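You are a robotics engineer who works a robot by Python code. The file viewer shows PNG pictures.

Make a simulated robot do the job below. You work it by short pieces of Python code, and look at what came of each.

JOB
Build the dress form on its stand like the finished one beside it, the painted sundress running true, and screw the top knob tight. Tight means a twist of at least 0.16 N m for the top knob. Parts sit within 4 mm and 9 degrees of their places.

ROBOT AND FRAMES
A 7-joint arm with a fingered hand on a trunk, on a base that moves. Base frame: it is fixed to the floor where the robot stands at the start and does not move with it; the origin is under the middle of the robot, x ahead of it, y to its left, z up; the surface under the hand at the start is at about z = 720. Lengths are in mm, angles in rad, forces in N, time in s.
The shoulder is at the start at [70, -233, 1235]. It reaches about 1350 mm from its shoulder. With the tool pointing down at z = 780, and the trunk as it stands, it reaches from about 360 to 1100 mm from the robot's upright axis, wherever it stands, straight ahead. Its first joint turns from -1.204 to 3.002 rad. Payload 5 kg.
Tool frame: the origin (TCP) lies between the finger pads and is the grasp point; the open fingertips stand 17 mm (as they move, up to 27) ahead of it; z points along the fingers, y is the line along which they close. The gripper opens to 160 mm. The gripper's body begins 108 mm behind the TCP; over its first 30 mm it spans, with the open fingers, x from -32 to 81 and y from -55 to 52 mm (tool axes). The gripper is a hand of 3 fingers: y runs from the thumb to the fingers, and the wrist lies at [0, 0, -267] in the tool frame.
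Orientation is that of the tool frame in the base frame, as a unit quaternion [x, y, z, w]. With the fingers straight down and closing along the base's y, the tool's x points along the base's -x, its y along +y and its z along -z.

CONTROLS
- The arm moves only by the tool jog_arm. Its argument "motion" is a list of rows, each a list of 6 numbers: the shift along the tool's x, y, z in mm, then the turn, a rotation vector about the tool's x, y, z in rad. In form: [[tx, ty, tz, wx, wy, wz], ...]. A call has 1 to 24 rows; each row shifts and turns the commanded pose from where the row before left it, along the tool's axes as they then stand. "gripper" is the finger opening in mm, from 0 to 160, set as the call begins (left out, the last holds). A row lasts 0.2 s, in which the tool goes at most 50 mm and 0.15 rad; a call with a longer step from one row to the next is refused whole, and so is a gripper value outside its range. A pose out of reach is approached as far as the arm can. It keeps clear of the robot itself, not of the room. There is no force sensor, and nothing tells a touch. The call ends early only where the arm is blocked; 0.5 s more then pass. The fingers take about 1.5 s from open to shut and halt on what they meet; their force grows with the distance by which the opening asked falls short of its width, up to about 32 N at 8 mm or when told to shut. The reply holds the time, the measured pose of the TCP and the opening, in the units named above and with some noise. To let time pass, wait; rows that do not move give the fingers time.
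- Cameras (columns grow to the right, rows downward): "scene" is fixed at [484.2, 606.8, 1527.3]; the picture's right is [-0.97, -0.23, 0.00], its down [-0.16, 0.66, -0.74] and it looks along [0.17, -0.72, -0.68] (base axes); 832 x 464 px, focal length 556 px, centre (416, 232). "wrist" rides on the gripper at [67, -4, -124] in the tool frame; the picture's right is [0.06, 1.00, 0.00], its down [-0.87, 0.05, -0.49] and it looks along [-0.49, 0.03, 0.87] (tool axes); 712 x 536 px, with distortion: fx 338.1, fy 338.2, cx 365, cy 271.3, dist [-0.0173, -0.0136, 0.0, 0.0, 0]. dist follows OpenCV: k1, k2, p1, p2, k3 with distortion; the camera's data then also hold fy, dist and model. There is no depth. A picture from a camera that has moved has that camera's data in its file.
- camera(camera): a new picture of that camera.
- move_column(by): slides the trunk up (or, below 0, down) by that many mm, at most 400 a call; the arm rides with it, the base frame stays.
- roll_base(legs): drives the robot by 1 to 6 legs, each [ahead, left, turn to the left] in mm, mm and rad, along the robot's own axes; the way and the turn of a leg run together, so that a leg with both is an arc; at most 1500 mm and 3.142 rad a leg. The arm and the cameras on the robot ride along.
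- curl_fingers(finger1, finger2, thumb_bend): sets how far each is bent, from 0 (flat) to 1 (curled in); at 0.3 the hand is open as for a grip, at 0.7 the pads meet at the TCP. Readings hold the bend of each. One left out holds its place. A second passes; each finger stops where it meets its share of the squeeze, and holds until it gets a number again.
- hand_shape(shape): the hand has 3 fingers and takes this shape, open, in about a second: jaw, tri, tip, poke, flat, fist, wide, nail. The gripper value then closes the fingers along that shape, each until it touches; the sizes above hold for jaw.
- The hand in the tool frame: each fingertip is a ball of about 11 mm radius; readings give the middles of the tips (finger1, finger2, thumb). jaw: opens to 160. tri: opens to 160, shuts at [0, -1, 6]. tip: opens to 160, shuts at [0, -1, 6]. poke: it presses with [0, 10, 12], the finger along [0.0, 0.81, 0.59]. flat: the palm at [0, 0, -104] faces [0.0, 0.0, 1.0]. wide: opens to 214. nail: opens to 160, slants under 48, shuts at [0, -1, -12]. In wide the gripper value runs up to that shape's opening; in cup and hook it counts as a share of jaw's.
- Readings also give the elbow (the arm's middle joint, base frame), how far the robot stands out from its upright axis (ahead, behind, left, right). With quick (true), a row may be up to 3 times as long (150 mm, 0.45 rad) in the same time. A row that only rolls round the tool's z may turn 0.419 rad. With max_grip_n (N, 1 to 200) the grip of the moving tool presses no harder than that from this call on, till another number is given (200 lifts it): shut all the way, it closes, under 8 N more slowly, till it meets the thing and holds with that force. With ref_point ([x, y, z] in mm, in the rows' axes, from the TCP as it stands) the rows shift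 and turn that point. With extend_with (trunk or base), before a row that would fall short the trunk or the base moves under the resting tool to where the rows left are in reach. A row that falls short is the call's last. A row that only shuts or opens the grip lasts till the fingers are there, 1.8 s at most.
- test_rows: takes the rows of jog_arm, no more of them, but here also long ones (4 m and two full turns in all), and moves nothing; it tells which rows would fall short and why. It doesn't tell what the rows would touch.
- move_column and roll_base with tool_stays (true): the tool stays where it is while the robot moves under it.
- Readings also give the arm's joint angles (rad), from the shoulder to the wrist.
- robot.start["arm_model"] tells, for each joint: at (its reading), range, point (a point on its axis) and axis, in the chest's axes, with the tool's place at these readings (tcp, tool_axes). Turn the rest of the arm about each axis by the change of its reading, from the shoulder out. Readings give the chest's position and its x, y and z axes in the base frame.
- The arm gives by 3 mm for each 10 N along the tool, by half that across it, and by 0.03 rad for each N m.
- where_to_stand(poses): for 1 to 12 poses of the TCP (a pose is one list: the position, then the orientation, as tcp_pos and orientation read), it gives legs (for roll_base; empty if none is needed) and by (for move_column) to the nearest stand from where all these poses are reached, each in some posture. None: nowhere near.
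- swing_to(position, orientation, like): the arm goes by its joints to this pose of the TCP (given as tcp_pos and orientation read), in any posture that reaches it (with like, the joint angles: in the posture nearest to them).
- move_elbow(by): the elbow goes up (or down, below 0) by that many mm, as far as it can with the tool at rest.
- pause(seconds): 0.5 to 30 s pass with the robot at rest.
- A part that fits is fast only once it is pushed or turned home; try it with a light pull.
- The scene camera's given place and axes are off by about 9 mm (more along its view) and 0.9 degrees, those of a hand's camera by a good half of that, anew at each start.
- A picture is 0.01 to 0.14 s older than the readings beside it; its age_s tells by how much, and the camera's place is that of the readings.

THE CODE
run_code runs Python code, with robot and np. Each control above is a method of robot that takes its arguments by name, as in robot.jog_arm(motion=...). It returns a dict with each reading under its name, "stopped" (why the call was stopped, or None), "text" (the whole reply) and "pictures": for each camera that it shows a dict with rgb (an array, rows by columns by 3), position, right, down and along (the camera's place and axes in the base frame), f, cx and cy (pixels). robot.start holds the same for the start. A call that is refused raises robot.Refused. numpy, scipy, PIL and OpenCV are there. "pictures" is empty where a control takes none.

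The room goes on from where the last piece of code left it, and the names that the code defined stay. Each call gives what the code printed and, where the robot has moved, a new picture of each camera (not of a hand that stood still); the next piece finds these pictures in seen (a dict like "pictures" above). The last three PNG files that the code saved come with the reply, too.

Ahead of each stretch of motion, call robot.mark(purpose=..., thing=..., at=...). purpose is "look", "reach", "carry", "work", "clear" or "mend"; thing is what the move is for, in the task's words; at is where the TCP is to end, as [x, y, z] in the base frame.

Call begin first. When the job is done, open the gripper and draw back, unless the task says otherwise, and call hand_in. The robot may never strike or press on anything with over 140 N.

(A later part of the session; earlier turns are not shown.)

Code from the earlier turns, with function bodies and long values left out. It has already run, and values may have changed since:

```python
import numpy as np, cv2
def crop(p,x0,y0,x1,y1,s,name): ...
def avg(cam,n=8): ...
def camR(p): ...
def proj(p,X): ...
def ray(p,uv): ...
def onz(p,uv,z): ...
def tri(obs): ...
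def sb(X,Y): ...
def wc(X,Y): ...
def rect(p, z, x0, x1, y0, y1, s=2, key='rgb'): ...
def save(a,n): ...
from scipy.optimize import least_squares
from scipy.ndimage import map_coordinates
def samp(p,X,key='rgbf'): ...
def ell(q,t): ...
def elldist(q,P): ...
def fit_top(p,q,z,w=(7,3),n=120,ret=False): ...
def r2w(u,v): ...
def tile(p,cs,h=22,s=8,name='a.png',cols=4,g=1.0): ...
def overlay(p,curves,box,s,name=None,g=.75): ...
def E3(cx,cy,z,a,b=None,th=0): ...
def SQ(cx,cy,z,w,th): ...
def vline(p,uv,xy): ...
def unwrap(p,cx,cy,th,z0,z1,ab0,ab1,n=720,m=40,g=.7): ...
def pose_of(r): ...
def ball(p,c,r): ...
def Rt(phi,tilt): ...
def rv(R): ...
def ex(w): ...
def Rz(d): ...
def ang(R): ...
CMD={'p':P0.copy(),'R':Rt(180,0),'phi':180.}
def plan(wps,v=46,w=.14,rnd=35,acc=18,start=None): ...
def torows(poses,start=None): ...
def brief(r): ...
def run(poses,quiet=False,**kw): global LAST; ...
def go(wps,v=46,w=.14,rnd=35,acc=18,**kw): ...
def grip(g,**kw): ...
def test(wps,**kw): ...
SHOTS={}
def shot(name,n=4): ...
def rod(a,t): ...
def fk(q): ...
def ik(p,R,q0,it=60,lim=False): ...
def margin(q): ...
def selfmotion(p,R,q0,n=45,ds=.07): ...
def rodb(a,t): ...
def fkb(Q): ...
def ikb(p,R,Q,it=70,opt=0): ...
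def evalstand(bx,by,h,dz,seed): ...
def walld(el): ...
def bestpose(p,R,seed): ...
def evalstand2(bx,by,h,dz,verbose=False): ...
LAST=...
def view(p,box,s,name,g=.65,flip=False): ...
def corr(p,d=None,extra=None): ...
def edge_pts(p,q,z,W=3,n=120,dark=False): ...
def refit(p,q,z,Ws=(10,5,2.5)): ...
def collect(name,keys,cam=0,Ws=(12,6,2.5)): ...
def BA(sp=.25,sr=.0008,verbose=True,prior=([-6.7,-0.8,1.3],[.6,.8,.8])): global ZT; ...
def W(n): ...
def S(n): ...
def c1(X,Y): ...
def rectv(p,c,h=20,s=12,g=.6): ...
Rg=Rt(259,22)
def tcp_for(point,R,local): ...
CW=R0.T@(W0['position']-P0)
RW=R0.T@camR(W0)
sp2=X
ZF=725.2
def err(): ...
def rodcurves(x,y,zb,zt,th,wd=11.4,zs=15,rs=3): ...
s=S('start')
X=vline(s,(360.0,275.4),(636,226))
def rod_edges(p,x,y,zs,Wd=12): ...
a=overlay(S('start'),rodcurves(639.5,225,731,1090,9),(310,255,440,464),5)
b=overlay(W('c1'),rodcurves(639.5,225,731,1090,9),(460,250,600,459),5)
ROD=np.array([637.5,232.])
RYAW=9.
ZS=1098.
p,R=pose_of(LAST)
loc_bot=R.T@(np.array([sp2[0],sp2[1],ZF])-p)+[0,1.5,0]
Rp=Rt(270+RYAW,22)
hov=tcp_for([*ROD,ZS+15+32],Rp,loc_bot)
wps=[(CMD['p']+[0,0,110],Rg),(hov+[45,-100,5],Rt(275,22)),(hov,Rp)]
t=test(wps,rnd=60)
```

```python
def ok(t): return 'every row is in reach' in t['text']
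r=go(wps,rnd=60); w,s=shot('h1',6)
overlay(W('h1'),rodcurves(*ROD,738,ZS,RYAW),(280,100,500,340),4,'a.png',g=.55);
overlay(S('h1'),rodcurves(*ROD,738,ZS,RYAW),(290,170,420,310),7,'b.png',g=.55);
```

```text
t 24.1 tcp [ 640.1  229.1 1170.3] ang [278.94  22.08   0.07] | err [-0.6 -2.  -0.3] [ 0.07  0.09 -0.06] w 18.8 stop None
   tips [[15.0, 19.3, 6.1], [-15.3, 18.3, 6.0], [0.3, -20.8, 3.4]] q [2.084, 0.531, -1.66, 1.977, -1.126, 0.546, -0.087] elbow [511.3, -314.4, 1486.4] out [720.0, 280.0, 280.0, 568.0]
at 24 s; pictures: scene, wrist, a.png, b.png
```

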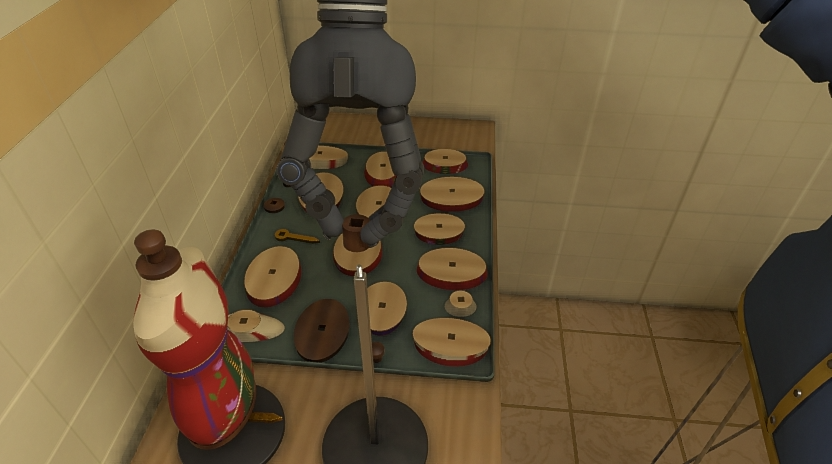

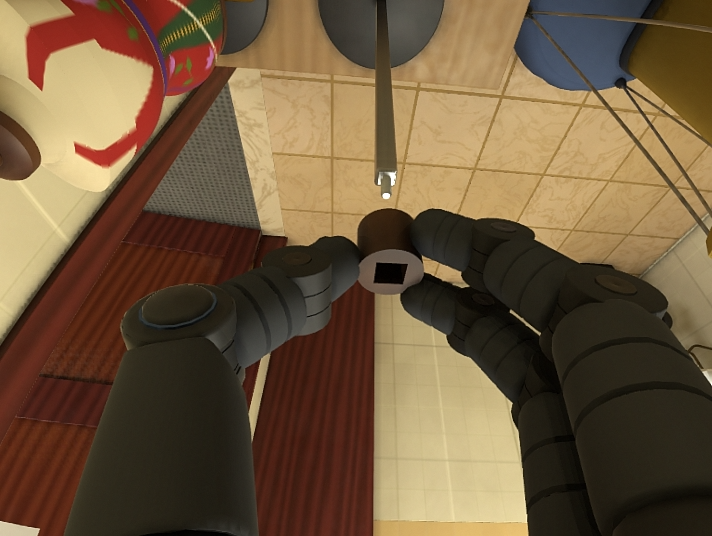

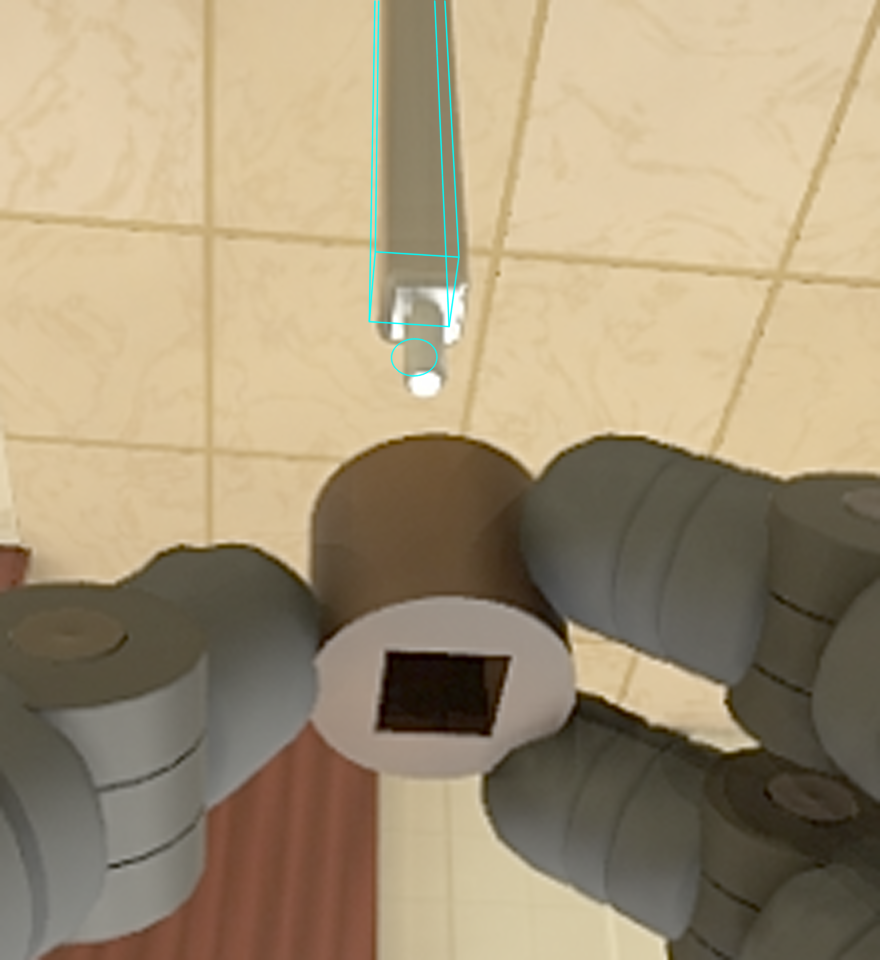

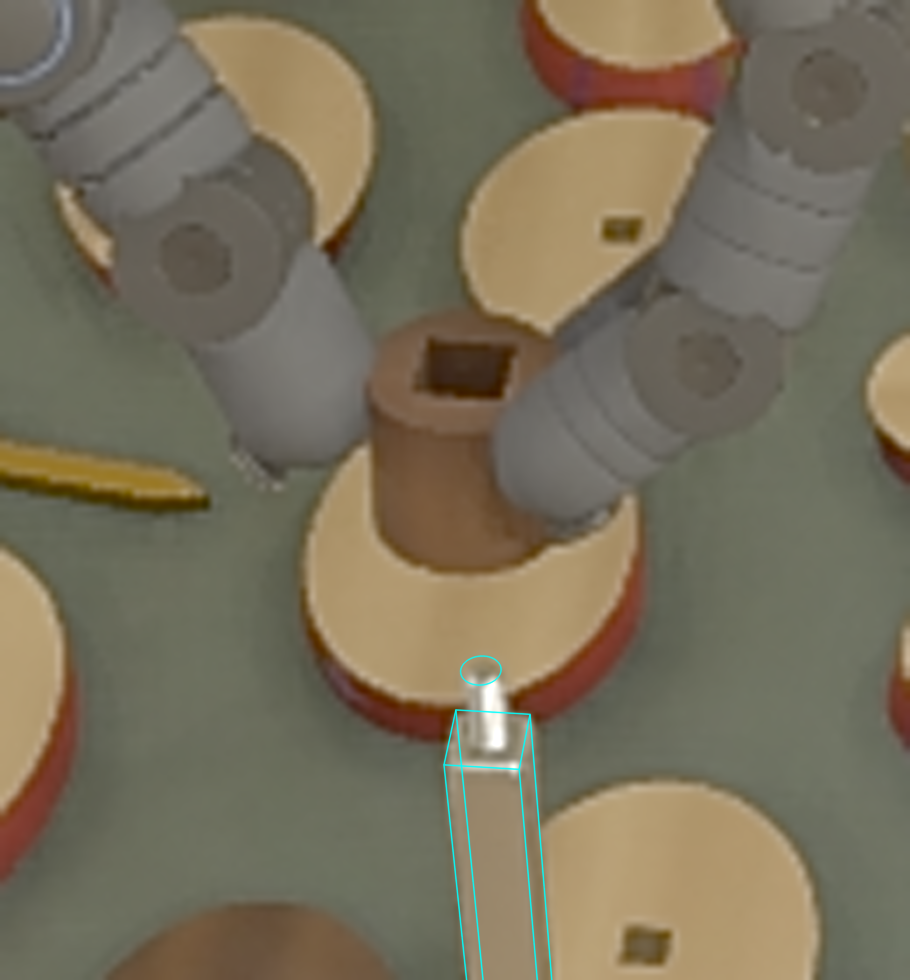

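```python
def imgf(p): return p.get('rgbf',p['rgb']).astype(float)
def find_edges(p,X,T,W=3,minc=8):
    uv=proj(p,X); t=proj(p,X+T*.05)-uv; t/=np.linalg.norm(t,axis=1)[:,None]+1e-12; n=np.c_[t[:,1],-t[:,0]]
    s=np.arange(-W-1,W+1.01,.25); im=imgf(p); c=0
    for dt in (-.7,0,.7):
        U=uv[:,None]+s[None,:,None]*n[:,None]+dt*t[:,None]
        c=c+np.stack([map_coordinates(im[...,k],[U[...,1],U[...,0]],order=1,mode='nearest') for k in range(3)],-1)/3
    g=np.linalg.norm(c[:,6:]-c[:,:-6],axis=2); sm=s[3:-3]
    i=(g*np.exp(-(sm/(1.5*W))**2)).argmax(1); gm=g[np.arange(len(g)),i]
    wv=np.clip(g-.6*gm[:,None],0,None)*(np.abs(sm[None]-sm[i][:,None])<=1.3); off=(wv*sm).sum(1)/(wv.sum(1)+1e-9)
    H,Wd=im.shape[:2]
    good=(gm>minc)&(i>0)&(i<len(sm)-1)&(uv.min(1)>2)&(uv[:,0]<Wd-3)&(uv[:,1]<H-3)
    return uv+off[:,None]*n,n,good
def track(model,x0,cams,sig,Ws=(5,3,2,1.5),mask=None,minc=8,fs=.4):
    """model(x,p,xref)->(X,T); sig: prior sd about x0"""
    x=np.array(x0,float); x0=x.copy(); sig=np.array(sig,float)
    for W in Ws:
        D=[]; xr=x.copy()
        for p in cams:
            X,T=model(x,p,xr); uv,n,g=find_edges(p,X,T,W,minc)
            if mask is not None: g&=mask(p,X)
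            D.append((uv,n,g))
        def f(x):
            return np.concatenate([((proj(p,model(x,p,xr)[0])-uv)*n).sum(1)[g] for p,(uv,n,g) in zip(cams,D)]+[(x-x0)/sig*fs])
        r=least_squares(f,x,loss='cauchy',f_scale=max(fs,W/5),x_scale='jac'); x=r.x
    e=f(x)[:-len(x)]; sd=np.sqrt(np.diag(np.linalg.inv(r.jac.T@r.jac)))*fs
    track.D=D; return x,dict(n=len(e),med=round(float(np.median(np.abs(e))),2),sd=sd.round(2))
def seg(a,b,n,m=.12):
    t=np.linspace(m,1-m,n)[:,None]; a=np.array(a,float);b=np.array(b,float); return a+(b-a)*t,np.tile((b-a)/np.linalg.norm(b-a),(n,1))
def cat(L): return np.vstack([l[0] for l in L]),np.vstack([l[1] for l in L])
def arc(a,b,z,t): 
    T=np.c_[-a*np.sin(t),b*np.cos(t),0*t]; return np.c_[a*np.cos(t),b*np.sin(t),z+0*t],T/np.linalg.norm(T,axis=1)[:,None]
def holeE(w,n=6):
    c=SQ(0,0,0,w,0); return [seg(c[i],c[i+1],n,.18) for i in range(4)]
def partR(x): return ex(np.radians([x[3],x[4],0]))@Rz(x[5])
def place(x,L):
    X,T=cat(L); R=partR(x); return X@R.T+x[:3],T@R.T
def m_spacer(x,p,xr,r=14,h=26):
    c=partR(xr).T@(p['position']-xr[:3]); a=np.arctan2(c[1],c[0]); da=np.arccos(r/np.hypot(c[0],c[1]))
    L=holeE(x[6])+[arc(x[7],x[7],0,np.linspace(0,2*np.pi,40,endpoint=False)),arc(x[7],x[7],-h,a+np.linspace(-da,da,20))]
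    for sg in (-1,1):
        e=x[7]*np.array([np.cos(a+sg*da),np.sin(a+sg*da),0]); L.append(seg(e,e-[0,0,h],10))
    return place(x,L)
def fingermask(r):
    p0,R=pose_of(r); balls=[]
    for t in r['fingertips']:
        t=np.array(t,float); sg=np.sign(t[1]); wd=abs(t[1])
        inc=np.radians(np.interp(wd,[20,35,92],[45,38,0]))
        for d in (0,8,16,24,32,45): balls.append((p0+R@(t+d*np.array([0,sg*np.sin(inc),-np.cos(inc)])),11.5 if d<20 else 14))
    def m(p,X):
        v=X-p['position']; L=np.linalg.norm(v,axis=1); v=v/L[:,None]; ok=np.ones(len(X),bool)
        for c,rad in balls:
            d=c-p['position']; t=v@d; ok&=~((np.linalg.norm(d-t[:,None]*v,axis=1)<rad)&(t<L+4))
        return ok
    return m
def showfit(model,x,cams,boxes,ss,name,g=.55):
    ims=[]
    for p,b,s,D in zip(cams,boxes,ss,track.D):
        a=overlay(p,[],b,s,None,g); uv=(proj(p,model(x,p,x)[0])-b[:2]+.5)*s-.5
        for u,gd in zip(uv,D[2]): cv2.circle(a,tuple(np.round(u*16).astype(int)),24,(0,255,255) if gd else (255,0,255),-1,cv2.LINE_AA,4)
        ims.append(a)
    H=max(a.shape[0] for a in ims); save(np.hstack([np.pad(a,((0,H-a.shape[0]),(0,0),(0,0))) for a in ims]),name)
def boxat(p,X,h):
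    u,v=proj(p,X)[0].round().astype(int); H,Wd=p['rgb'].shape[:2]; u=int(np.clip(u,h,Wd-h));v=int(np.clip(v,h,H-h)); return np.array([u-h,v-h,u+h,v+h])
w,s=W('h1'),S('h1')
Xt,e=tri([(w,(280+442/4,100+692/4)),(s,(290+465/7-.4,170+369/7-.4))]);print(Xt,e)
print('stud tip',tri([(w,(280+424/4-.4,100+380/4-.4)),(s,(290+481/7-.4,170+675/7-.4))]))
print('shoulder',tri([(w,(280+424/4-.4,100+313/4-.4)),(s,(290+488/7-.4,170+741/7-.4))]))
fm=fingermask(LAST)
for cams in ([w],[s],[w,s]):
    x,inf=track(m_spacer,[*Xt,0,0,8,12.3,14],cams,[5,5,5,8,8,8,.3,.1],mask=fm); print(x,inf)
showfit(m_spacer,x,[w,s],[boxat(w,x[:3]-[0,0,13],60),boxat(s,x[:3]-[0,0,13],30)],[6,12],'a.png')
xsp=x
```

```text
[ 635.978  229.74  1171.218] [array([-1.1,  0.1]), array([ 0.5, -0. ])]
stud tip (array([ 636.023,  234.286, 1114.578]), [array([-0.9,  0.1]), array([ 0.5, -0. ])])
shoulder (array([ 635.906,  234.094, 1100.121]), [array([-1. ,  0.1]), array([ 0.5, -0. ])])
[ 635.788  229.834 1171.207    4.279   -0.622    8.012   12.623   14.023] {'n': 77, 'med': 0.09, 'sd': array([0.16, 0.54, 0.46, 0.26, 0.2 , 0.93, 0.12, 0.09])}
[ 637.384  227.898 1169.24     3.752   -0.512    7.965   12.388   13.97 ] {'n': 71, 'med': 0.09, 'sd': array([0.79, 1.99, 1.91, 0.55, 0.6 , 2.5 , 0.2 , 0.1 ])}
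[ 635.82   229.834 1171.224    4.281   -0.741    8.18    12.632   14.034] {'n': 152, 'med': 0.16, 'sd': array([0.04, 0.07, 0.06, 0.2 , 0.24, 0.92, 0.09, 0.04])}
at 24 s; pictures: a.png
```

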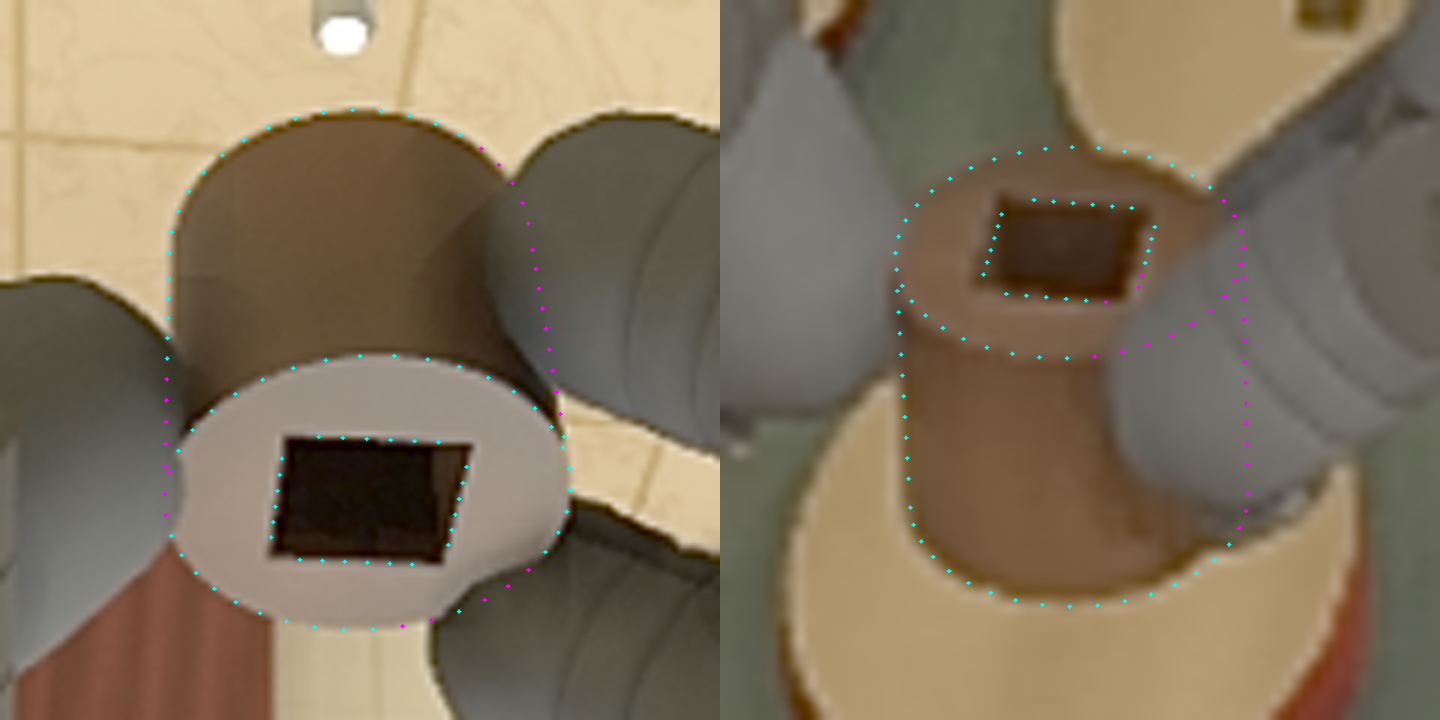

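```python
def m_rod(x,p,xr,zlo=-230,top=True):
    # x: shoulder centre, tilts, yaw, width
    c=partR(xr).T@(p['position']-xr[:3]); C=SQ(0,0,0,x[6],0)[:4]; Cr=SQ(0,0,0,xr[6],0)[:4]
    cr=np.cross(c/np.linalg.norm(c),Cr-c)[:,2]/np.linalg.norm((Cr-c)[:,:2],axis=1); L=[]
    for i in (cr.argmin(),cr.argmax()): L.append(seg(C[i]-[0,0,3],C[i]+[0,0,zlo],40,0))
    return place(x,L)
for nm,cams in (('w',[w]),('s',[s])):
    x,inf=track(m_rod,[636,234.1,1100,0,0,9,11.4],cams,[2,2,.01,.3,.3,1,1]); print(nm,x,inf)
view(w,(366,160,406,205),20,'a.png',g=.9); view(s,(345,258,375,292),26,'b.png',g=.9)
p,R=pose_of(LAST)
box=[p+R@np.array(q) for q in [[-35,-10,-108],[-35,10,-108],[-35,10,-140],[-35,-10,-140],[-35,-10,-108]]]
overlay(s,[np.array(box),np.array([p+R@np.array([0,0,z]) for z in (0,-104,-167)])],(280,0,430,130),7,'c.png',g=.55);
print('axis in tool',R.T@(xsp[:3]-p),R.T@partR(xsp)[:,2])
```

```text
w [ 635.589  233.962 1100.       0.11    -0.085    8.993   11.454] {'n': 80, 'med': 0.1, 'sd': array([0.56, 1.91, 0.01, 0.31, 0.11, 0.99, 0.26])}
s [ 636.28   234.201 1100.       0.025   -0.04     9.007   11.347] {'n': 74, 'med': 0.11, 'sd': array([0.74, 1.87, 0.01, 0.28, 0.13, 0.99, 0.17])}
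axis in tool [-1.633  4.115 -0.329] [-0.308  0.026 -0.951]
at 24 s; pictures: a.png, b.png, c.png
```

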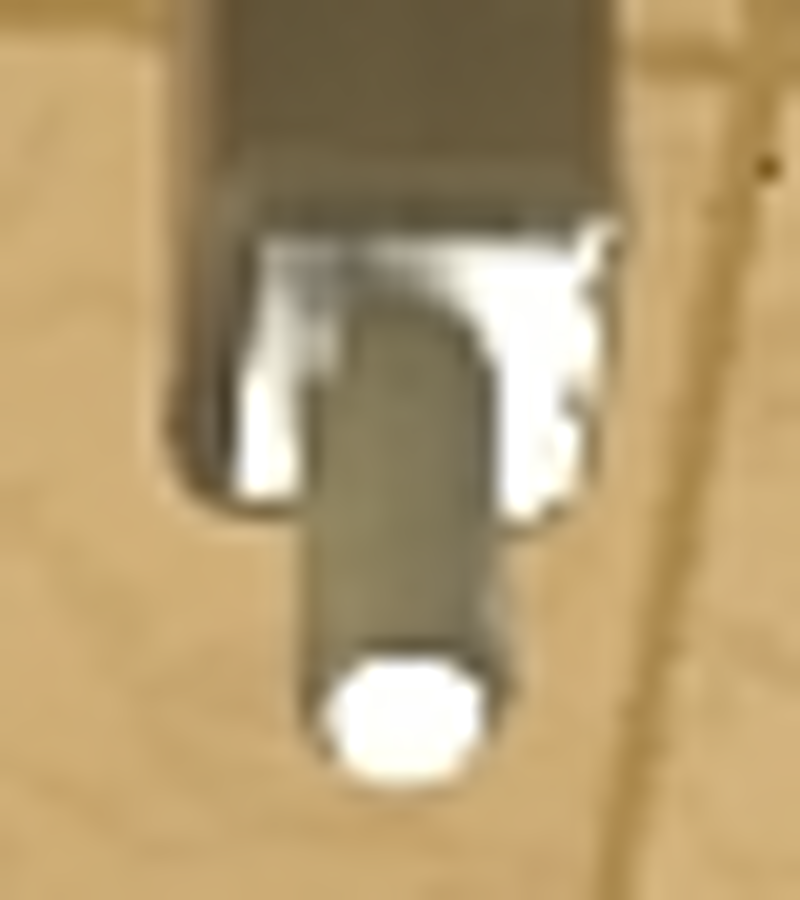

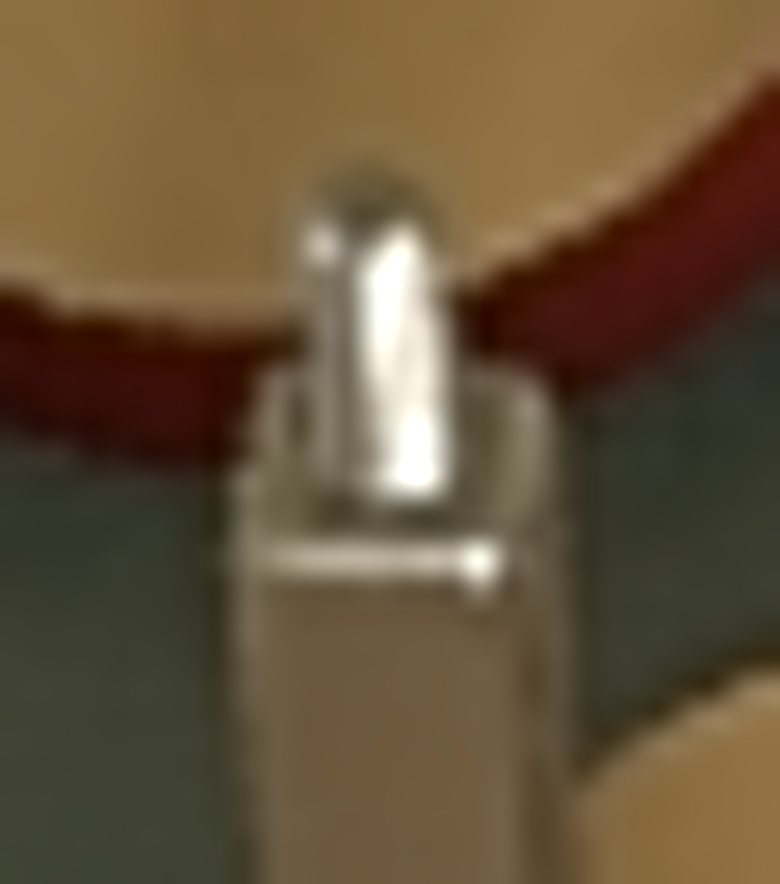

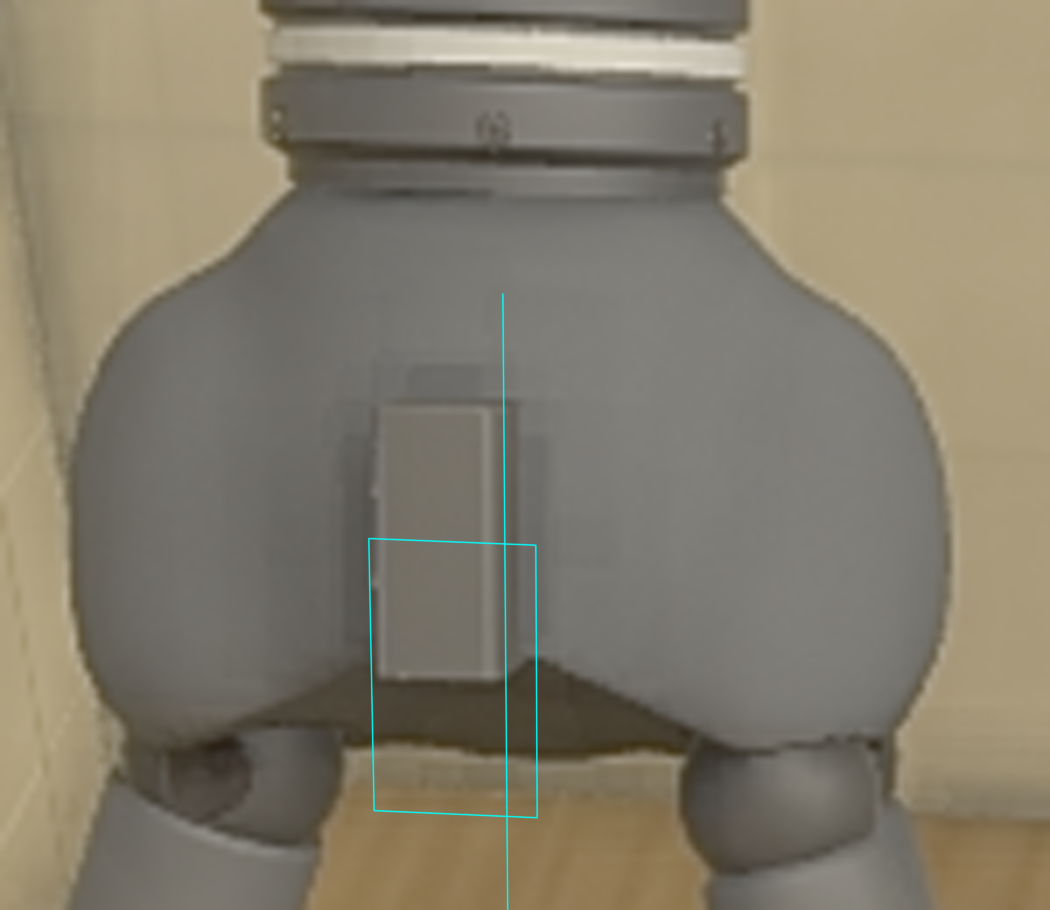

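```python
ROD=np.array([635.6,234.2]); ZS=1100.; RYAW=8.5
HOLD={}
def sethold(x,h):
    p,R=pose_of(LAST); Rp=partR(x); HOLD.update(loc=R.T@(x[:3]-Rp[:,2]*h-p),R=R.T@Rp,h=h,yaw=RYAW+90*round((x[5]-RYAW)/90))
def target(z,extra=0,dxy=(0,0),comp=1.):
    """commanded pose that puts the held part's underside at height z on the rod; extra: more lean of the hand, deg"""
    p,R=pose_of(LAST); Rw=Rz(HOLD['yaw'])@HOLD['R'].T
    Rw=Rw@ex([0,-np.radians(extra),0])
    mid=HOLD['loc']+HOLD['R'][:,2]*HOLD['h']/2*(extra!=0)
    pw=np.r_[ROD+dxy,z+HOLD['h']/2*(extra!=0)]-Rw@mid
    eR=rv(R@CMD['R'].T); return pw-comp*(p-CMD['p']),ex(-comp*eR)@Rw
def where():
    p,R=pose_of(LAST); b=p+R@HOLD['loc']; Rp=R@HOLD['R']
    print('   part underside - rod',(b[:2]-ROD).round(2),'z',b[2].round(1),'tilt',np.degrees(Rp[:2,2]).round(1),'yaw',(np.degrees(np.arctan2(Rp[1,0],Rp[0,0]))-HOLD['yaw']+180)%360-180); return b
sethold(xsp,26)
print(ang(target(1107)[1]),ang(target(1107,2)[1]))
a=target(1122,comp=.5);b=target(1106,comp=.5)
r=go([a,b],v=14,acc=7,rnd=8); where(); shot('i1',4)
w,s=W('i1'),S('i1'); p,R=pose_of(LAST)
def heldx(extra=()):
    p,R=pose_of(LAST); Rp=R@HOLD['R']; top=p+R@HOLD['loc']+Rp[:,2]*HOLD['h']
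    t=np.cross([0,0,1],Rp[:,2]); t=t/max(np.linalg.norm(t),1e-9)*np.arccos(min(Rp[2,2],1)); Y=ex(-t)@Rp
    return np.r_[top,np.degrees(t[:2]),np.degrees(np.arctan2(Y[1,0],Y[0,0])),extra]
x0=heldx([12.6,14]); x,inf=track(m_spacer,x0,[w,s],[2,2,2,3,3,3,.1,.1],Ws=(3,2,1.5),mask=fingermask(LAST)); print(x0,x,inf,sep='\n')
showfit(m_spacer,x,[w,s],[boxat(w,x[:3]-[0,0,13],60),boxat(s,x[:3]-[0,0,13],30)],[6,12],'a.png')
```

```text
(np.float64(279.26251802907007), np.float64(17.884932786354053), np.float64(1.3962122743912875)) (np.float64(279.26251802907007), np.float64(19.884932786354053), np.float64(1.3962122743912875))
t 25.1 tcp [ 641.   233.9 1130.3] ang [279.    18.06   1.36] | err [ 0.8 -0.5 -0.9] [ 0.14 -0.05 -0.23] w 18.8 stop None
   tips [[15.0, 19.3, 6.1], [-15.3, 18.3, 6.0], [0.3, -20.8, 3.4]] q [2.061, 0.478, -1.695, 1.967, -1.157, 0.517, -0.091] elbow [527.8, -288.5, 1478.5] out [722.0, 280.0, 280.0, 542.0]
   part underside - rod [1.17 0.54] z 1105.2 tilt [-0.1 -0.1] yaw -0.203672635878263
[ 636.729  234.693 1131.217    0.103   -0.091    8.296   12.6     14.   ]
[ 638.129  233.734 1131.738   -0.022    0.087    7.971   12.631   14.07 ]
{'n': 155, 'med': 0.11, 'sd': array([0.04, 0.06, 0.06, 0.18, 0.19, 0.9 , 0.07, 0.03])}
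at 25 s; pictures: scene, wrist, a.png
```

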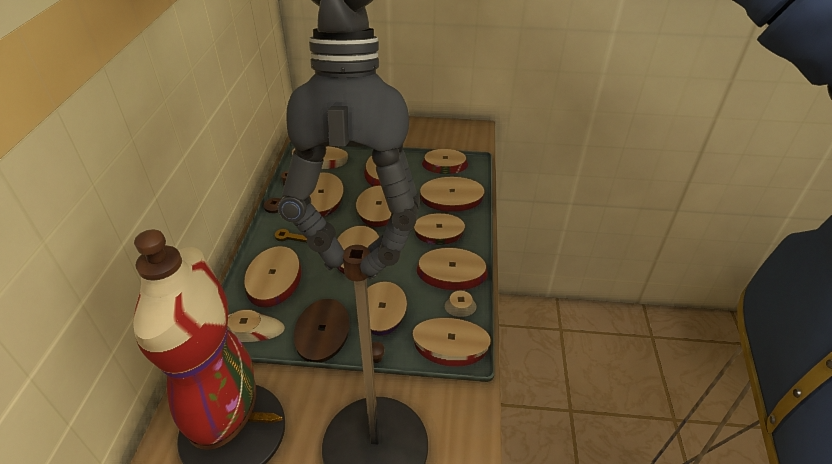

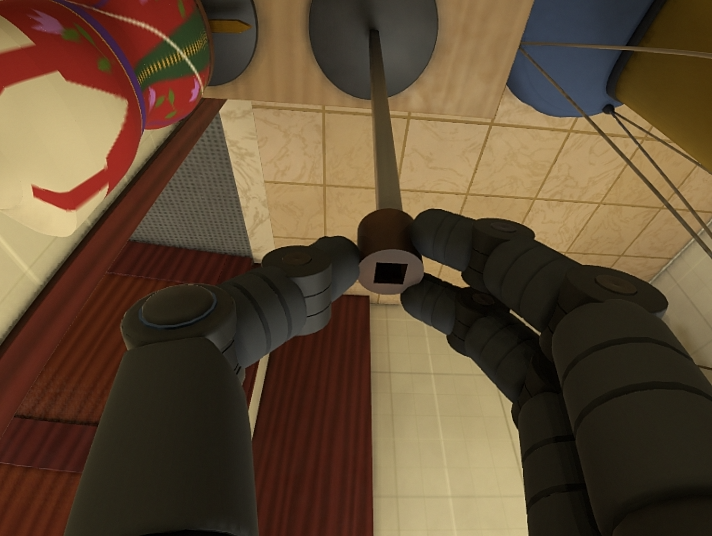

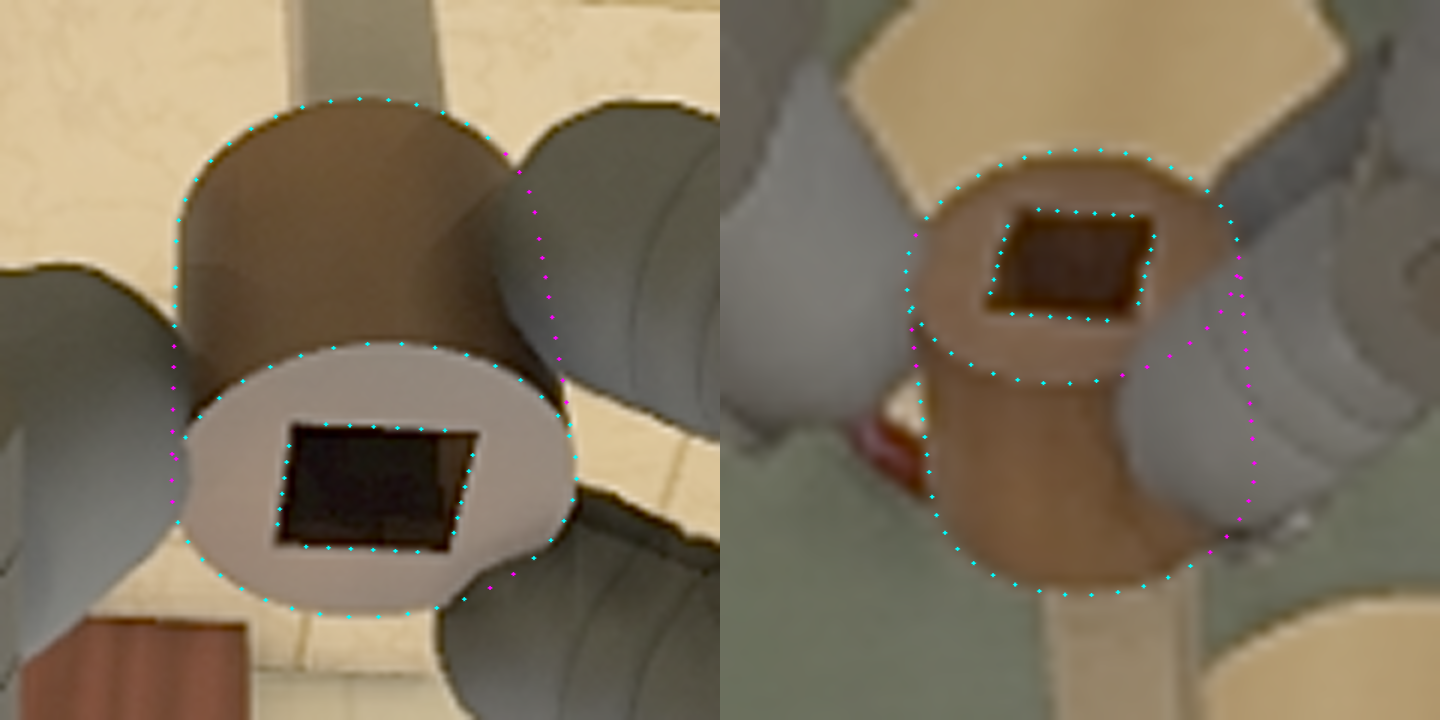

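```python
def campose(p):
    R=camR(p)@RW.T; return p['position']-R@CW,R
for n in ['start2','c1','c2','g1a','g1','h1','i1']:
    p=SHOTS[n][0]; a,Ra=campose(p); b,Rb=pose_of(p['r']); print(n,(a-b).round(2),np.degrees(rv(Ra@Rb.T)).round(2),'vs cmd',(a-p['cmd']['p']).round(2))
a,Ra=campose(seen['wrist']); print(a, a-CMD['p'])
w2,s2=shot('i1b',4); a,Ra=campose(w2); print(a,a-CMD['p'])
w,s=W('i1b'),S('i1b')
x,inf=track(m_spacer,x,[w,s],[2,2,2,3,3,3,.1,.1],Ws=(3,2,1.5),mask=fingermask(LAST)); print(x,inf)
for nm,cams in (('w',[w]),('s',[s])):
    xr,inf=track(lambda x,p,xr:m_rod(x,p,xr,-200),[*ROD,1070,0,0,9,11.4],cams,[2,.3,.01,.1,.1,1,1]); print(nm,xr,inf)
```

```text
start2 [ 0.09  0.02 -0.06] [ 0.05  0.05 -0.  ] vs cmd [ 0.29  0.12 -0.16]
c1 [0.47 0.51 0.68] [ 0.18  0.11 -0.04] vs cmd [-0.03  1.01  0.48]
c2 [-0.52  0.4   0.64] [0.12 0.06 0.12] vs cmd [-0.36 -0.24 -0.51]
g1a [-1.09  1.02 -0.36] [ 0.21 -0.03  0.01] vs cmd [-1.37  1.18  0.84]
g1 [-1.16  1.02 -0.36] [ 0.21 -0.03  0.  ] vs cmd [-1.34  1.37  1.03]
h1 [-1.76  0.18  0.43] [0.15 0.14 0.24] vs cmd [-2.35 -1.84  0.13]
i1 [-0.19 -1.19  1.43] [0.07 0.27 0.21] vs cmd [ 0.65 -1.72  0.5 ]
[ 640.812  232.713 1131.726] [ 0.648 -1.719  0.497]
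[ 640.812  232.713 1131.726] [ 0.648 -1.719  0.497]
[ 638.129  233.735 1131.737   -0.021    0.084    7.965   12.644   14.074] {'n': 155, 'med': 0.1, 'sd': array([0.04, 0.06, 0.06, 0.18, 0.19, 0.89, 0.07, 0.03])}
w [ 636.263  234.203 1070.       0.019   -0.003    8.98    11.532] {'n': 80, 'med': 0.08, 'sd': array([0.12, 0.3 , 0.01, 0.1 , 0.05, 0.99, 0.16])}
s [ 636.345  234.206 1070.       0.011   -0.027    9.004   11.371] {'n': 73, 'med': 0.1, 'sd': array([0.16, 0.3 , 0.01, 0.1 , 0.07, 0.99, 0.17])}
at 25 s; pictures: none, as the robot has not moved
```

```python
RODS=np.array([636.3,234.2])
def rel(name,model,x0,sig,h,boxes=(60,30),ss=(6,12),Ws=(3,2,1.5),zhide=30,show=True,minc=8):
    """part against rod, both seen in the same pictures"""
    w,s=W(name),S(name); fm=fingermask(SHOTS[name][0]['r'])
    zt=min(ZS,x0[2]-h-zhide); zl=max(zt-200,STACK+25)
    if zt-zl>25:
        xr,inf=track(lambda x,p,xr:m_rod(x,p,xr,zl-zt),[*RODS,zt,0,0,RYAW,11.45],[w],[3,.2,.01,.1,.1,1,.3],Ws=(5,3,2,1.5))
        sh=np.r_[RODS-xr[:2],0]; w['position']=w['position']+sh
    else: sh=None
    x,inf=track(model,x0,[w,s],sig,Ws=Ws,mask=fm,minc=minc); b=x[:3]-partR(x)[:,2]*h
    print('   seen: underside-rod',(b[:2]-RODS).round(2),'z',b[2].round(1),'tilt',x[3:5].round(2),'yaw',x[5].round(1),'dims',x[6:].round(2),'n',inf['n'],'med',inf['med'],'sd',inf['sd'][:6],'camshift',sh)
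    if show: showfit(model,x,[w,s],[boxat(w,x[:3]-[0,0,h/2],boxes[0]),boxat(s,x[:3]-[0,0,h/2],boxes[1])],ss,'a.png')
    return x,b
STACK=738.
SIGS=[2,2,2,3,3,3,.1,.1]
x,b=rel('i1b',m_spacer,x,SIGS,26,show=False)
d=np.r_[RODS-b[:2],1103-b[2]]
r=go([(CMD['p']+d,CMD['R'])],v=14,acc=7); shot('i2',4)
x[:3]+=d; x,b=rel('i2',m_spacer,x,SIGS,26)
print(campose(SHOTS['i2'][0])[0]-CMD['p'])
```

```text
seen: underside-rod [ 1.84 -0.47] z 1105.7 tilt [-0.02  0.08] yaw 8.0 dims [12.65 14.07] n 155 med 0.11 sd [0.04 0.06 0.06 0.18 0.19 0.88] camshift [0.053 0.001 0.   ]
t 25.7 tcp [ 638.   232.9 1129.8] ang [278.92  18.3    1.28] | err [-0.3 -2.   1.3] [ 0.4  -0.09 -0.33] w 18.8 stop None
   tips [[15.0, 19.3, 6.1], [-15.3, 18.3, 6.0], [0.3, -20.8, 3.4]] q [2.059, 0.478, -1.695, 1.972, -1.154, 0.51, -0.084] elbow [525.7, -288.5, 1477.8] out [719.0, 280.0, 280.0, 542.0]
   seen: underside-rod [-0.55  1.91] z 1104.5 tilt [0.27 0.07] yaw 7.9 dims [12.58 13.91] n 155 med 0.13 sd [0.04 0.06 0.06 0.19 0.19 0.84] camshift [-0.438 -0.008  0.   ]
[0.284 0.984 1.059]
at 26 s; pictures: scene, wrist, a.png
```

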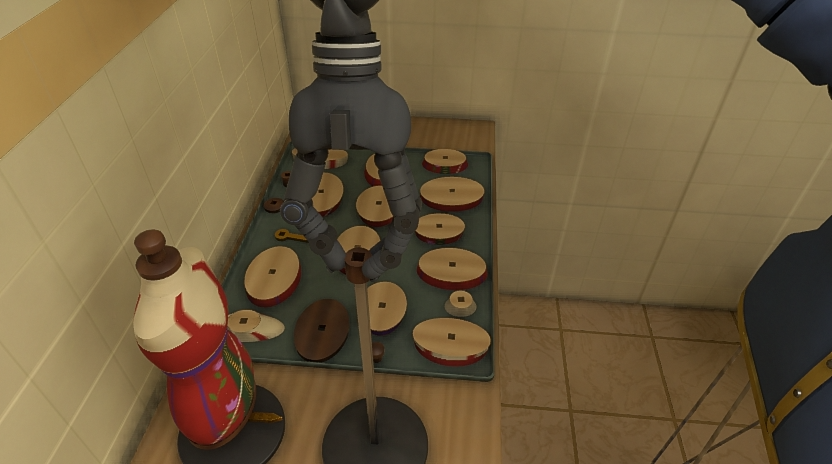

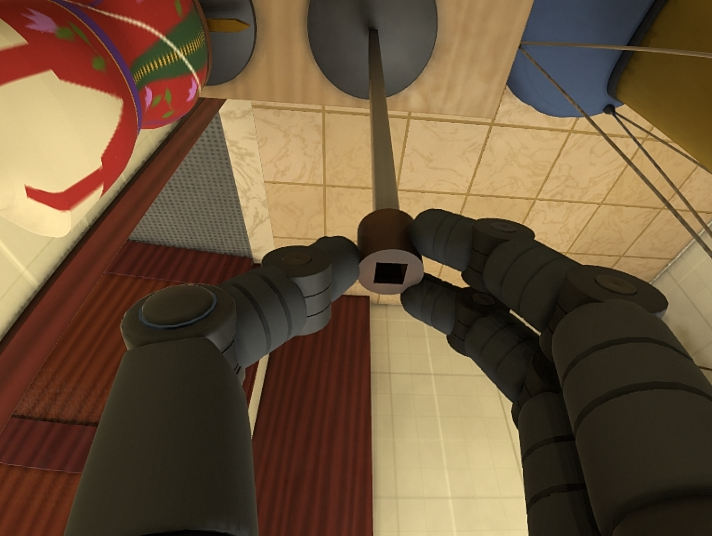

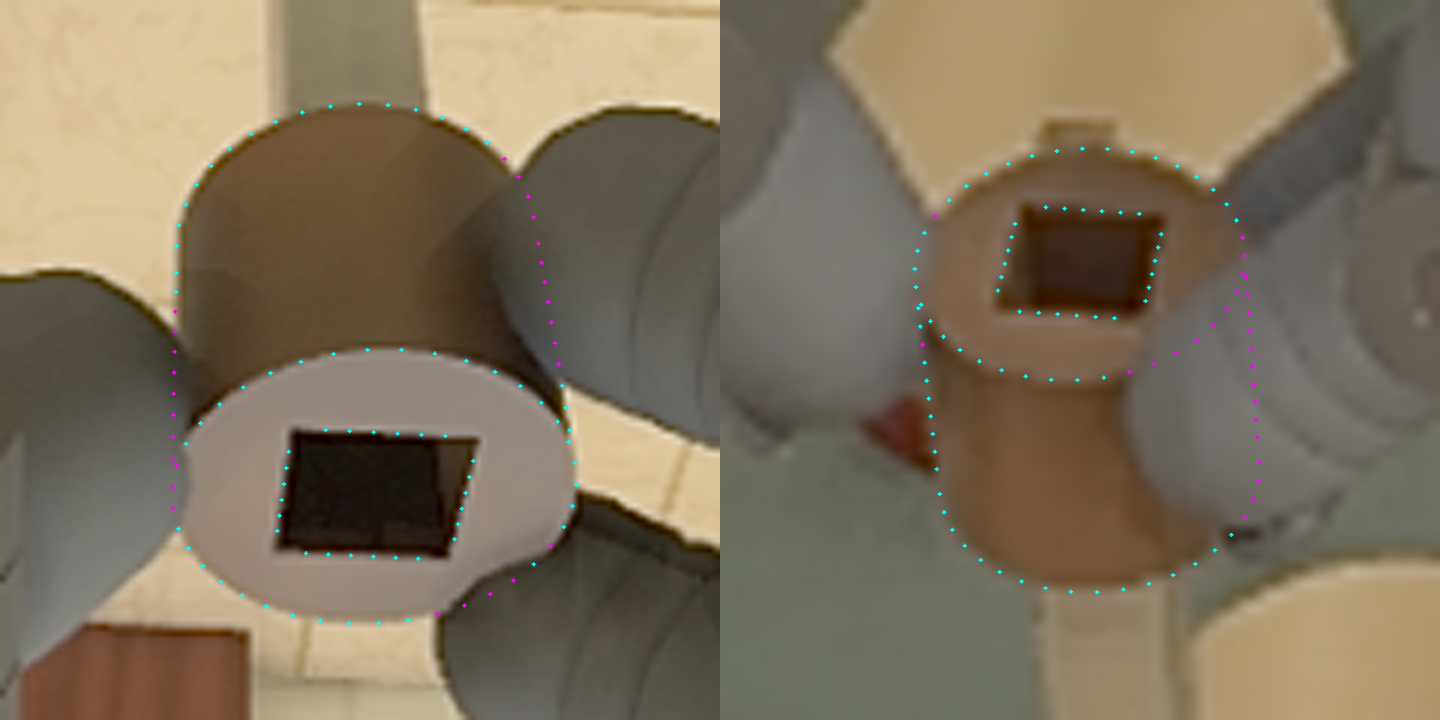

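```python
def meanpose(p,wc=(.34,.33,.33)):
    a,Ra=campose(p); b,Rb=pose_of(p['r']); c,Rc=p['cmd']['p'],p['cmd']['R']
    return wc[0]*a+wc[1]*b+wc[2]*c, ex(.33*rv(Rb@Ra.T)+.2*rv(Rc@Ra.T))@Ra
def camat(p,pt,Rt_):
    q=dict(p); q['position']=pt+Rt_@CW; q['right'],q['down'],q['along']=(Rt_@RW).T; return corr(q)
def m_base(x,p):
    # x: cx,cy,ztop,r ; far half of the upper rim, near half of the lower
    c=p['position'][:2]-x[:2]; a=np.arctan2(c[1],c[0])
    X,T=arc(x[3],x[3],x[2],a+np.pi+np.radians(np.linspace(-125,125,50))); return X+[x[0],x[1],0],T
def jtrack(items,x0,sig,Ws=(4,2.5,1.5),fs=.3,minc=8):
    """items: list of f(x,xr)->(cam,X,T[,mask]); """
    x=np.array(x0,float); x0=x.copy(); sig=np.array(sig,float)
    for Wd in Ws:
        xr=x.copy(); D=[]
        for it in items:
            o=it(x,xr); uv,n,g=find_edges(o[0],o[1],o[2],Wd,minc)
            if len(o)>3 and o[3] is not None: g&=o[3](o[0],o[1])
            D.append((uv,n,g))
        def parts(x): 
            out=[]
            for it,(uv,n,g) in zip(items,D):
                o=it(x,xr); out.append(((proj(o[0],o[1])-uv)*n).sum(1)[g])
            return out
        sc=max(fs,Wd/5)
        def f(x):
            e=np.concatenate(parts(x)); e=np.sign(e)*sc*np.sqrt(np.log1p((e/sc)**2)); return np.r_[e/.35,(x-x0)/sig]
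        r=least_squares(f,x,x_scale='jac'); x=r.x
    jtrack.D=D
    return x,np.sqrt(np.diag(np.linalg.inv(r.jac.T@r.jac))),[(len(e),round(float(np.median(np.abs(e))),2)) if len(e) else (0,0) for e in parts(x)]
def x_from(top,Rp,extra=()):
    t=np.cross([0,0,1],Rp[:,2]); t=t/max(np.linalg.norm(t),1e-9)*np.arccos(min(Rp[2,2],1)); Y=ex(-t)@Rp
    return np.r_[top,np.degrees(t[:2]),np.degrees(np.arctan2(Y[1,0],Y[0,0])),extra]
names=['h1','i1b','i2']; MP=[meanpose(SHOTS[n][0]) for n in names]
a,Ra=campose(SHOTS['h1'][0]); loc0=Ra.T@(xsp[:3]-a); Rl0=Ra.T@partR(xsp)
# x: 0-2 loc,3-5 rot,6-7 dims,8-9 rod,10 width,11 zs,12-13 base z,r,14-15 scene shift, 16.. poses
def tp(x,i): d=x[16+6*i:22+6*i]; return MP[i][0]+d[:3],ex(d[3:])@MP[i][1]
def px(x,i): p,R=tp(x,i); return x_from(p+R@x[:3],R@ex(x[3:6])@Rl0,x[6:8])
def sc_(x,n): return corr(SHOTS[n][1],None,np.r_[x[14],x[15],0,0,0,0])
items=[]
for i,n in enumerate(names):
    fm=fingermask(SHOTS[n][0]['r']); zt=1097 if i==0 else 1065
    def wc_(x,i=i,n=n): return camat(SHOTS[n][0],*tp(x,i))
    def A(x,xr,i=i,wc_=wc_,fm=fm): c=wc_(x); return (c,*m_spacer(px(x,i),wc_(xr),px(xr,i)),fm)
    def Bq(x,xr,i=i,n=n,fm=fm): c=sc_(x,n); return (c,*m_spacer(px(x,i),c,px(xr,i)),fm)
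    def C(x,xr,wc_=wc_,zt=zt): v=lambda x:np.r_[x[8:10],zt,0,0,RYAW,x[10]]; return (wc_(x),*m_rod(v(x),wc_(xr),v(xr),-200))
    def Dq(x,xr,wc_=wc_): return (wc_(x),*m_base(np.r_[x[8:10],x[12:14]],wc_(xr)))
    items+=[A,Bq,C,Dq]
def E_(x,xr): c=sc_(x,'start'); v=lambda x:np.r_[x[8:10],1097,0,0,RYAW,x[10]]; return (c,*m_rod(v(x),c,v(xr),-150))
def F_(x,xr): c=sc_(x,'start'); return (c,*m_base(np.r_[x[8:10],x[12:14]],c))
def tipw(x,xr):
    c=camat(SHOTS['h1'][0],*tp(x,0)); X,T=arc(3,3,x[11]+14.3,np.radians(np.linspace(30,170,12))); return c,X+[x[8],x[9],0],T
def tips_(x,xr):
    c=sc_(x,'start'); X,T=arc(3,3,x[11]+14.3,np.radians(np.linspace(230,350,12))); return c,X+[x[8],x[9],0],T
items+=[E_,F_,tipw,tips_]
x0=np.r_[loc0,0,0,0,12.6,14,636.2,234.2,11.45,1100,731,79.5,0,0,np.zeros(18)]
sig=np.r_[2,2,2,.05,.05,.05,.2,.1,3,3,.3,3,4,2,2,2,np.tile([.6,.6,.6,.002,.002,.002],3)]
xj,sd,inf=jtrack(items,x0,sig,Ws=(5,3,1.5)); print(xj[:16].round(2),sd[:16].round(2),inf,sep='\n')
for i,n in enumerate(names):
    p,R=tp(xj,i); P=SHOTS[n][0]; xx=px(xj,i); b=xx[:3]-26*partR(xx)[:,2]
    print(n,'true-cmd',(p-P['cmd']['p']).round(2),'true-read',(p-pose_of(P['r'])[0]).round(2),'true-cam',(p-campose(P)[0]).round(2),'sd',sd[16+6*i:19+6*i].round(2),'under-rod',(b[:2]-xj[8:10]).round(2),b[2].round(1))
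```

```text
[  -0.65    2.35   -0.79   -0.     -0.      0.     12.53   13.91  636.61  233.9    11.31 1096.81  731.07   79.52   -0.16   -0.58]
[0.12 0.03 0.23 0.   0.   0.01 0.05 0.03 0.35 0.39 0.04 0.5  0.84 0.14 0.34 0.42]
[(80, 0.09), (73, 0.11), (80, 0.14), (33, 0.06), (81, 0.09), (76, 0.1), (80, 0.11), (43, 0.08), (79, 0.08), (74, 0.14), (80, 0.09), (42, 0.06), (79, 0.1), (41, 0.13), (12, 1.03), (11, 0.55)]
h1 true-cmd [-1.21 -2.2  -0.62] true-read [-0.63 -0.18 -0.32] true-cam [ 1.14 -0.36 -0.75] sd [0.35 0.39 0.38] under-rod [ 0.75 -3.03] 1145.0
i1b true-cmd [ 0.45 -0.56  0.34] true-read [-0.39 -0.03  1.27] true-cam [-0.2   1.15 -0.16] sd [0.35 0.4  0.41] under-rod [1.58 0.07] 1106.6
i2 true-cmd [ 0.35 -0.12  0.45] true-read [ 0.68  1.88 -0.85] true-cam [ 0.07 -1.1  -0.61] sd [0.35 0.4  0.41] under-rod [-0.32  1.  ] 1104.0
at 26 s; pictures: none, as the robot has not moved
```

```python
def jtrack(items,x0,sig,Ws=(4,2.5,1.5),fs=.3,minc=8,extra=None):
    x=np.array(x0,float); x0=x.copy(); sig=np.array(sig,float)
    for Wd in Ws:
        xr=x.copy(); D=[]
        for it in items:
            o=it(x,xr); uv,n,g=find_edges(o[0],o[1],o[2],Wd,minc)
            if len(o)>3 and o[3] is not None: g&=o[3](o[0],o[1])
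            D.append((uv,n,g))
        def parts(x): 
            out=[]
            for it,(uv,n,g) in zip(items,D):
                o=it(x,xr); out.append(((proj(o[0],o[1])-uv)*n).sum(1)[g])
            return out
        sc=max(fs,Wd/5)
        def f(x):
            e=np.concatenate(parts(x)); e=np.sign(e)*sc*np.sqrt(np.log1p((e/sc)**2)); return np.r_[e/.4,(x-x0)/sig,extra(x) if extra else []]
        r=least_squares(f,x,x_scale='jac'); x=r.x
    jtrack.D=D
    return x,np.sqrt(np.diag(np.linalg.inv(r.jac.T@r.jac))),[(len(e),round(float(np.median(np.abs(e))),2)) if len(e) else (0,0) for e in parts(x)]
def extra(x):
    c=camat(SHOTS['h1'][0],*tp(x,0)); s=sc_(x,'start'); P=np.array([[x[8],x[9],x[11]],[x[8],x[9],x[11]+x[-1]]])
    return np.r_[(proj(c,P)-[[386.5,178.3],[385.78,195.43]]).ravel()/.3,(proj(s,P)-[[359.9,275.2],[358.85,265.8]]).ravel()/[.3,.3,.3,.5]]
xj,sd,inf=jtrack(items[:-2],np.r_[x0,15],np.r_[sig,2],Ws=(5,3,1.5),extra=extra); print(xj[:16].round(2),xj[-1],sd[:16].round(2),inf,extra(xj).round(1),sep='\n')
for i,n in enumerate(names):
    p,R=tp(xj,i); P=SHOTS[n][0]; xx=px(xj,i); b=xx[:3]-26*partR(xx)[:,2]
    print(n,'true-cmd',(p-P['cmd']['p']).round(2),'true-read',(p-pose_of(P['r'])[0]).round(2),'true-cam',(p-campose(P)[0]).round(2),'under-rod',(b[:2]-xj[8:10]).round(2),b[2].round(1))
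```

```text
[  -0.7     2.36   -0.71   -0.     -0.      0.     12.54   13.92  636.68  233.58   11.29 1100.34  730.18   79.65   -0.15   -0.47]
14.83673403477224
[0.14 0.03 0.25 0.   0.   0.01 0.05 0.04 0.35 0.4  0.04 0.55 0.89 0.15 0.34 0.44]
[(81, 0.09), (74, 0.12), (80, 0.12), (33, 0.08), (81, 0.09), (76, 0.09), (80, 0.1), (43, 0.08), (78, 0.08), (75, 0.14), (80, 0.1), (42, 0.06), (79, 0.08), (41, 0.13)]
[-4.1  0.1 -0.2 -0.3 -1.7  0.2 -1.2 -0.6]
h1 true-cmd [-1.25 -1.9  -0.39] true-read [-0.66  0.12 -0.09] true-cam [ 1.1  -0.06 -0.52] under-rod [ 0.62 -2.39] 1145.2
i1b true-cmd [ 0.46 -0.64  0.24] true-read [-0.38 -0.11  1.17] true-cam [-0.19  1.08 -0.26] under-rod [1.5  0.35] 1106.4
i2 true-cmd [ 0.35 -0.2   0.34] true-read [ 0.67  1.8  -0.96] true-cam [ 0.06 -1.18 -0.72] under-rod [-0.41  1.28] 1103.8
at 26 s; pictures: none, as the robot has not moved
```

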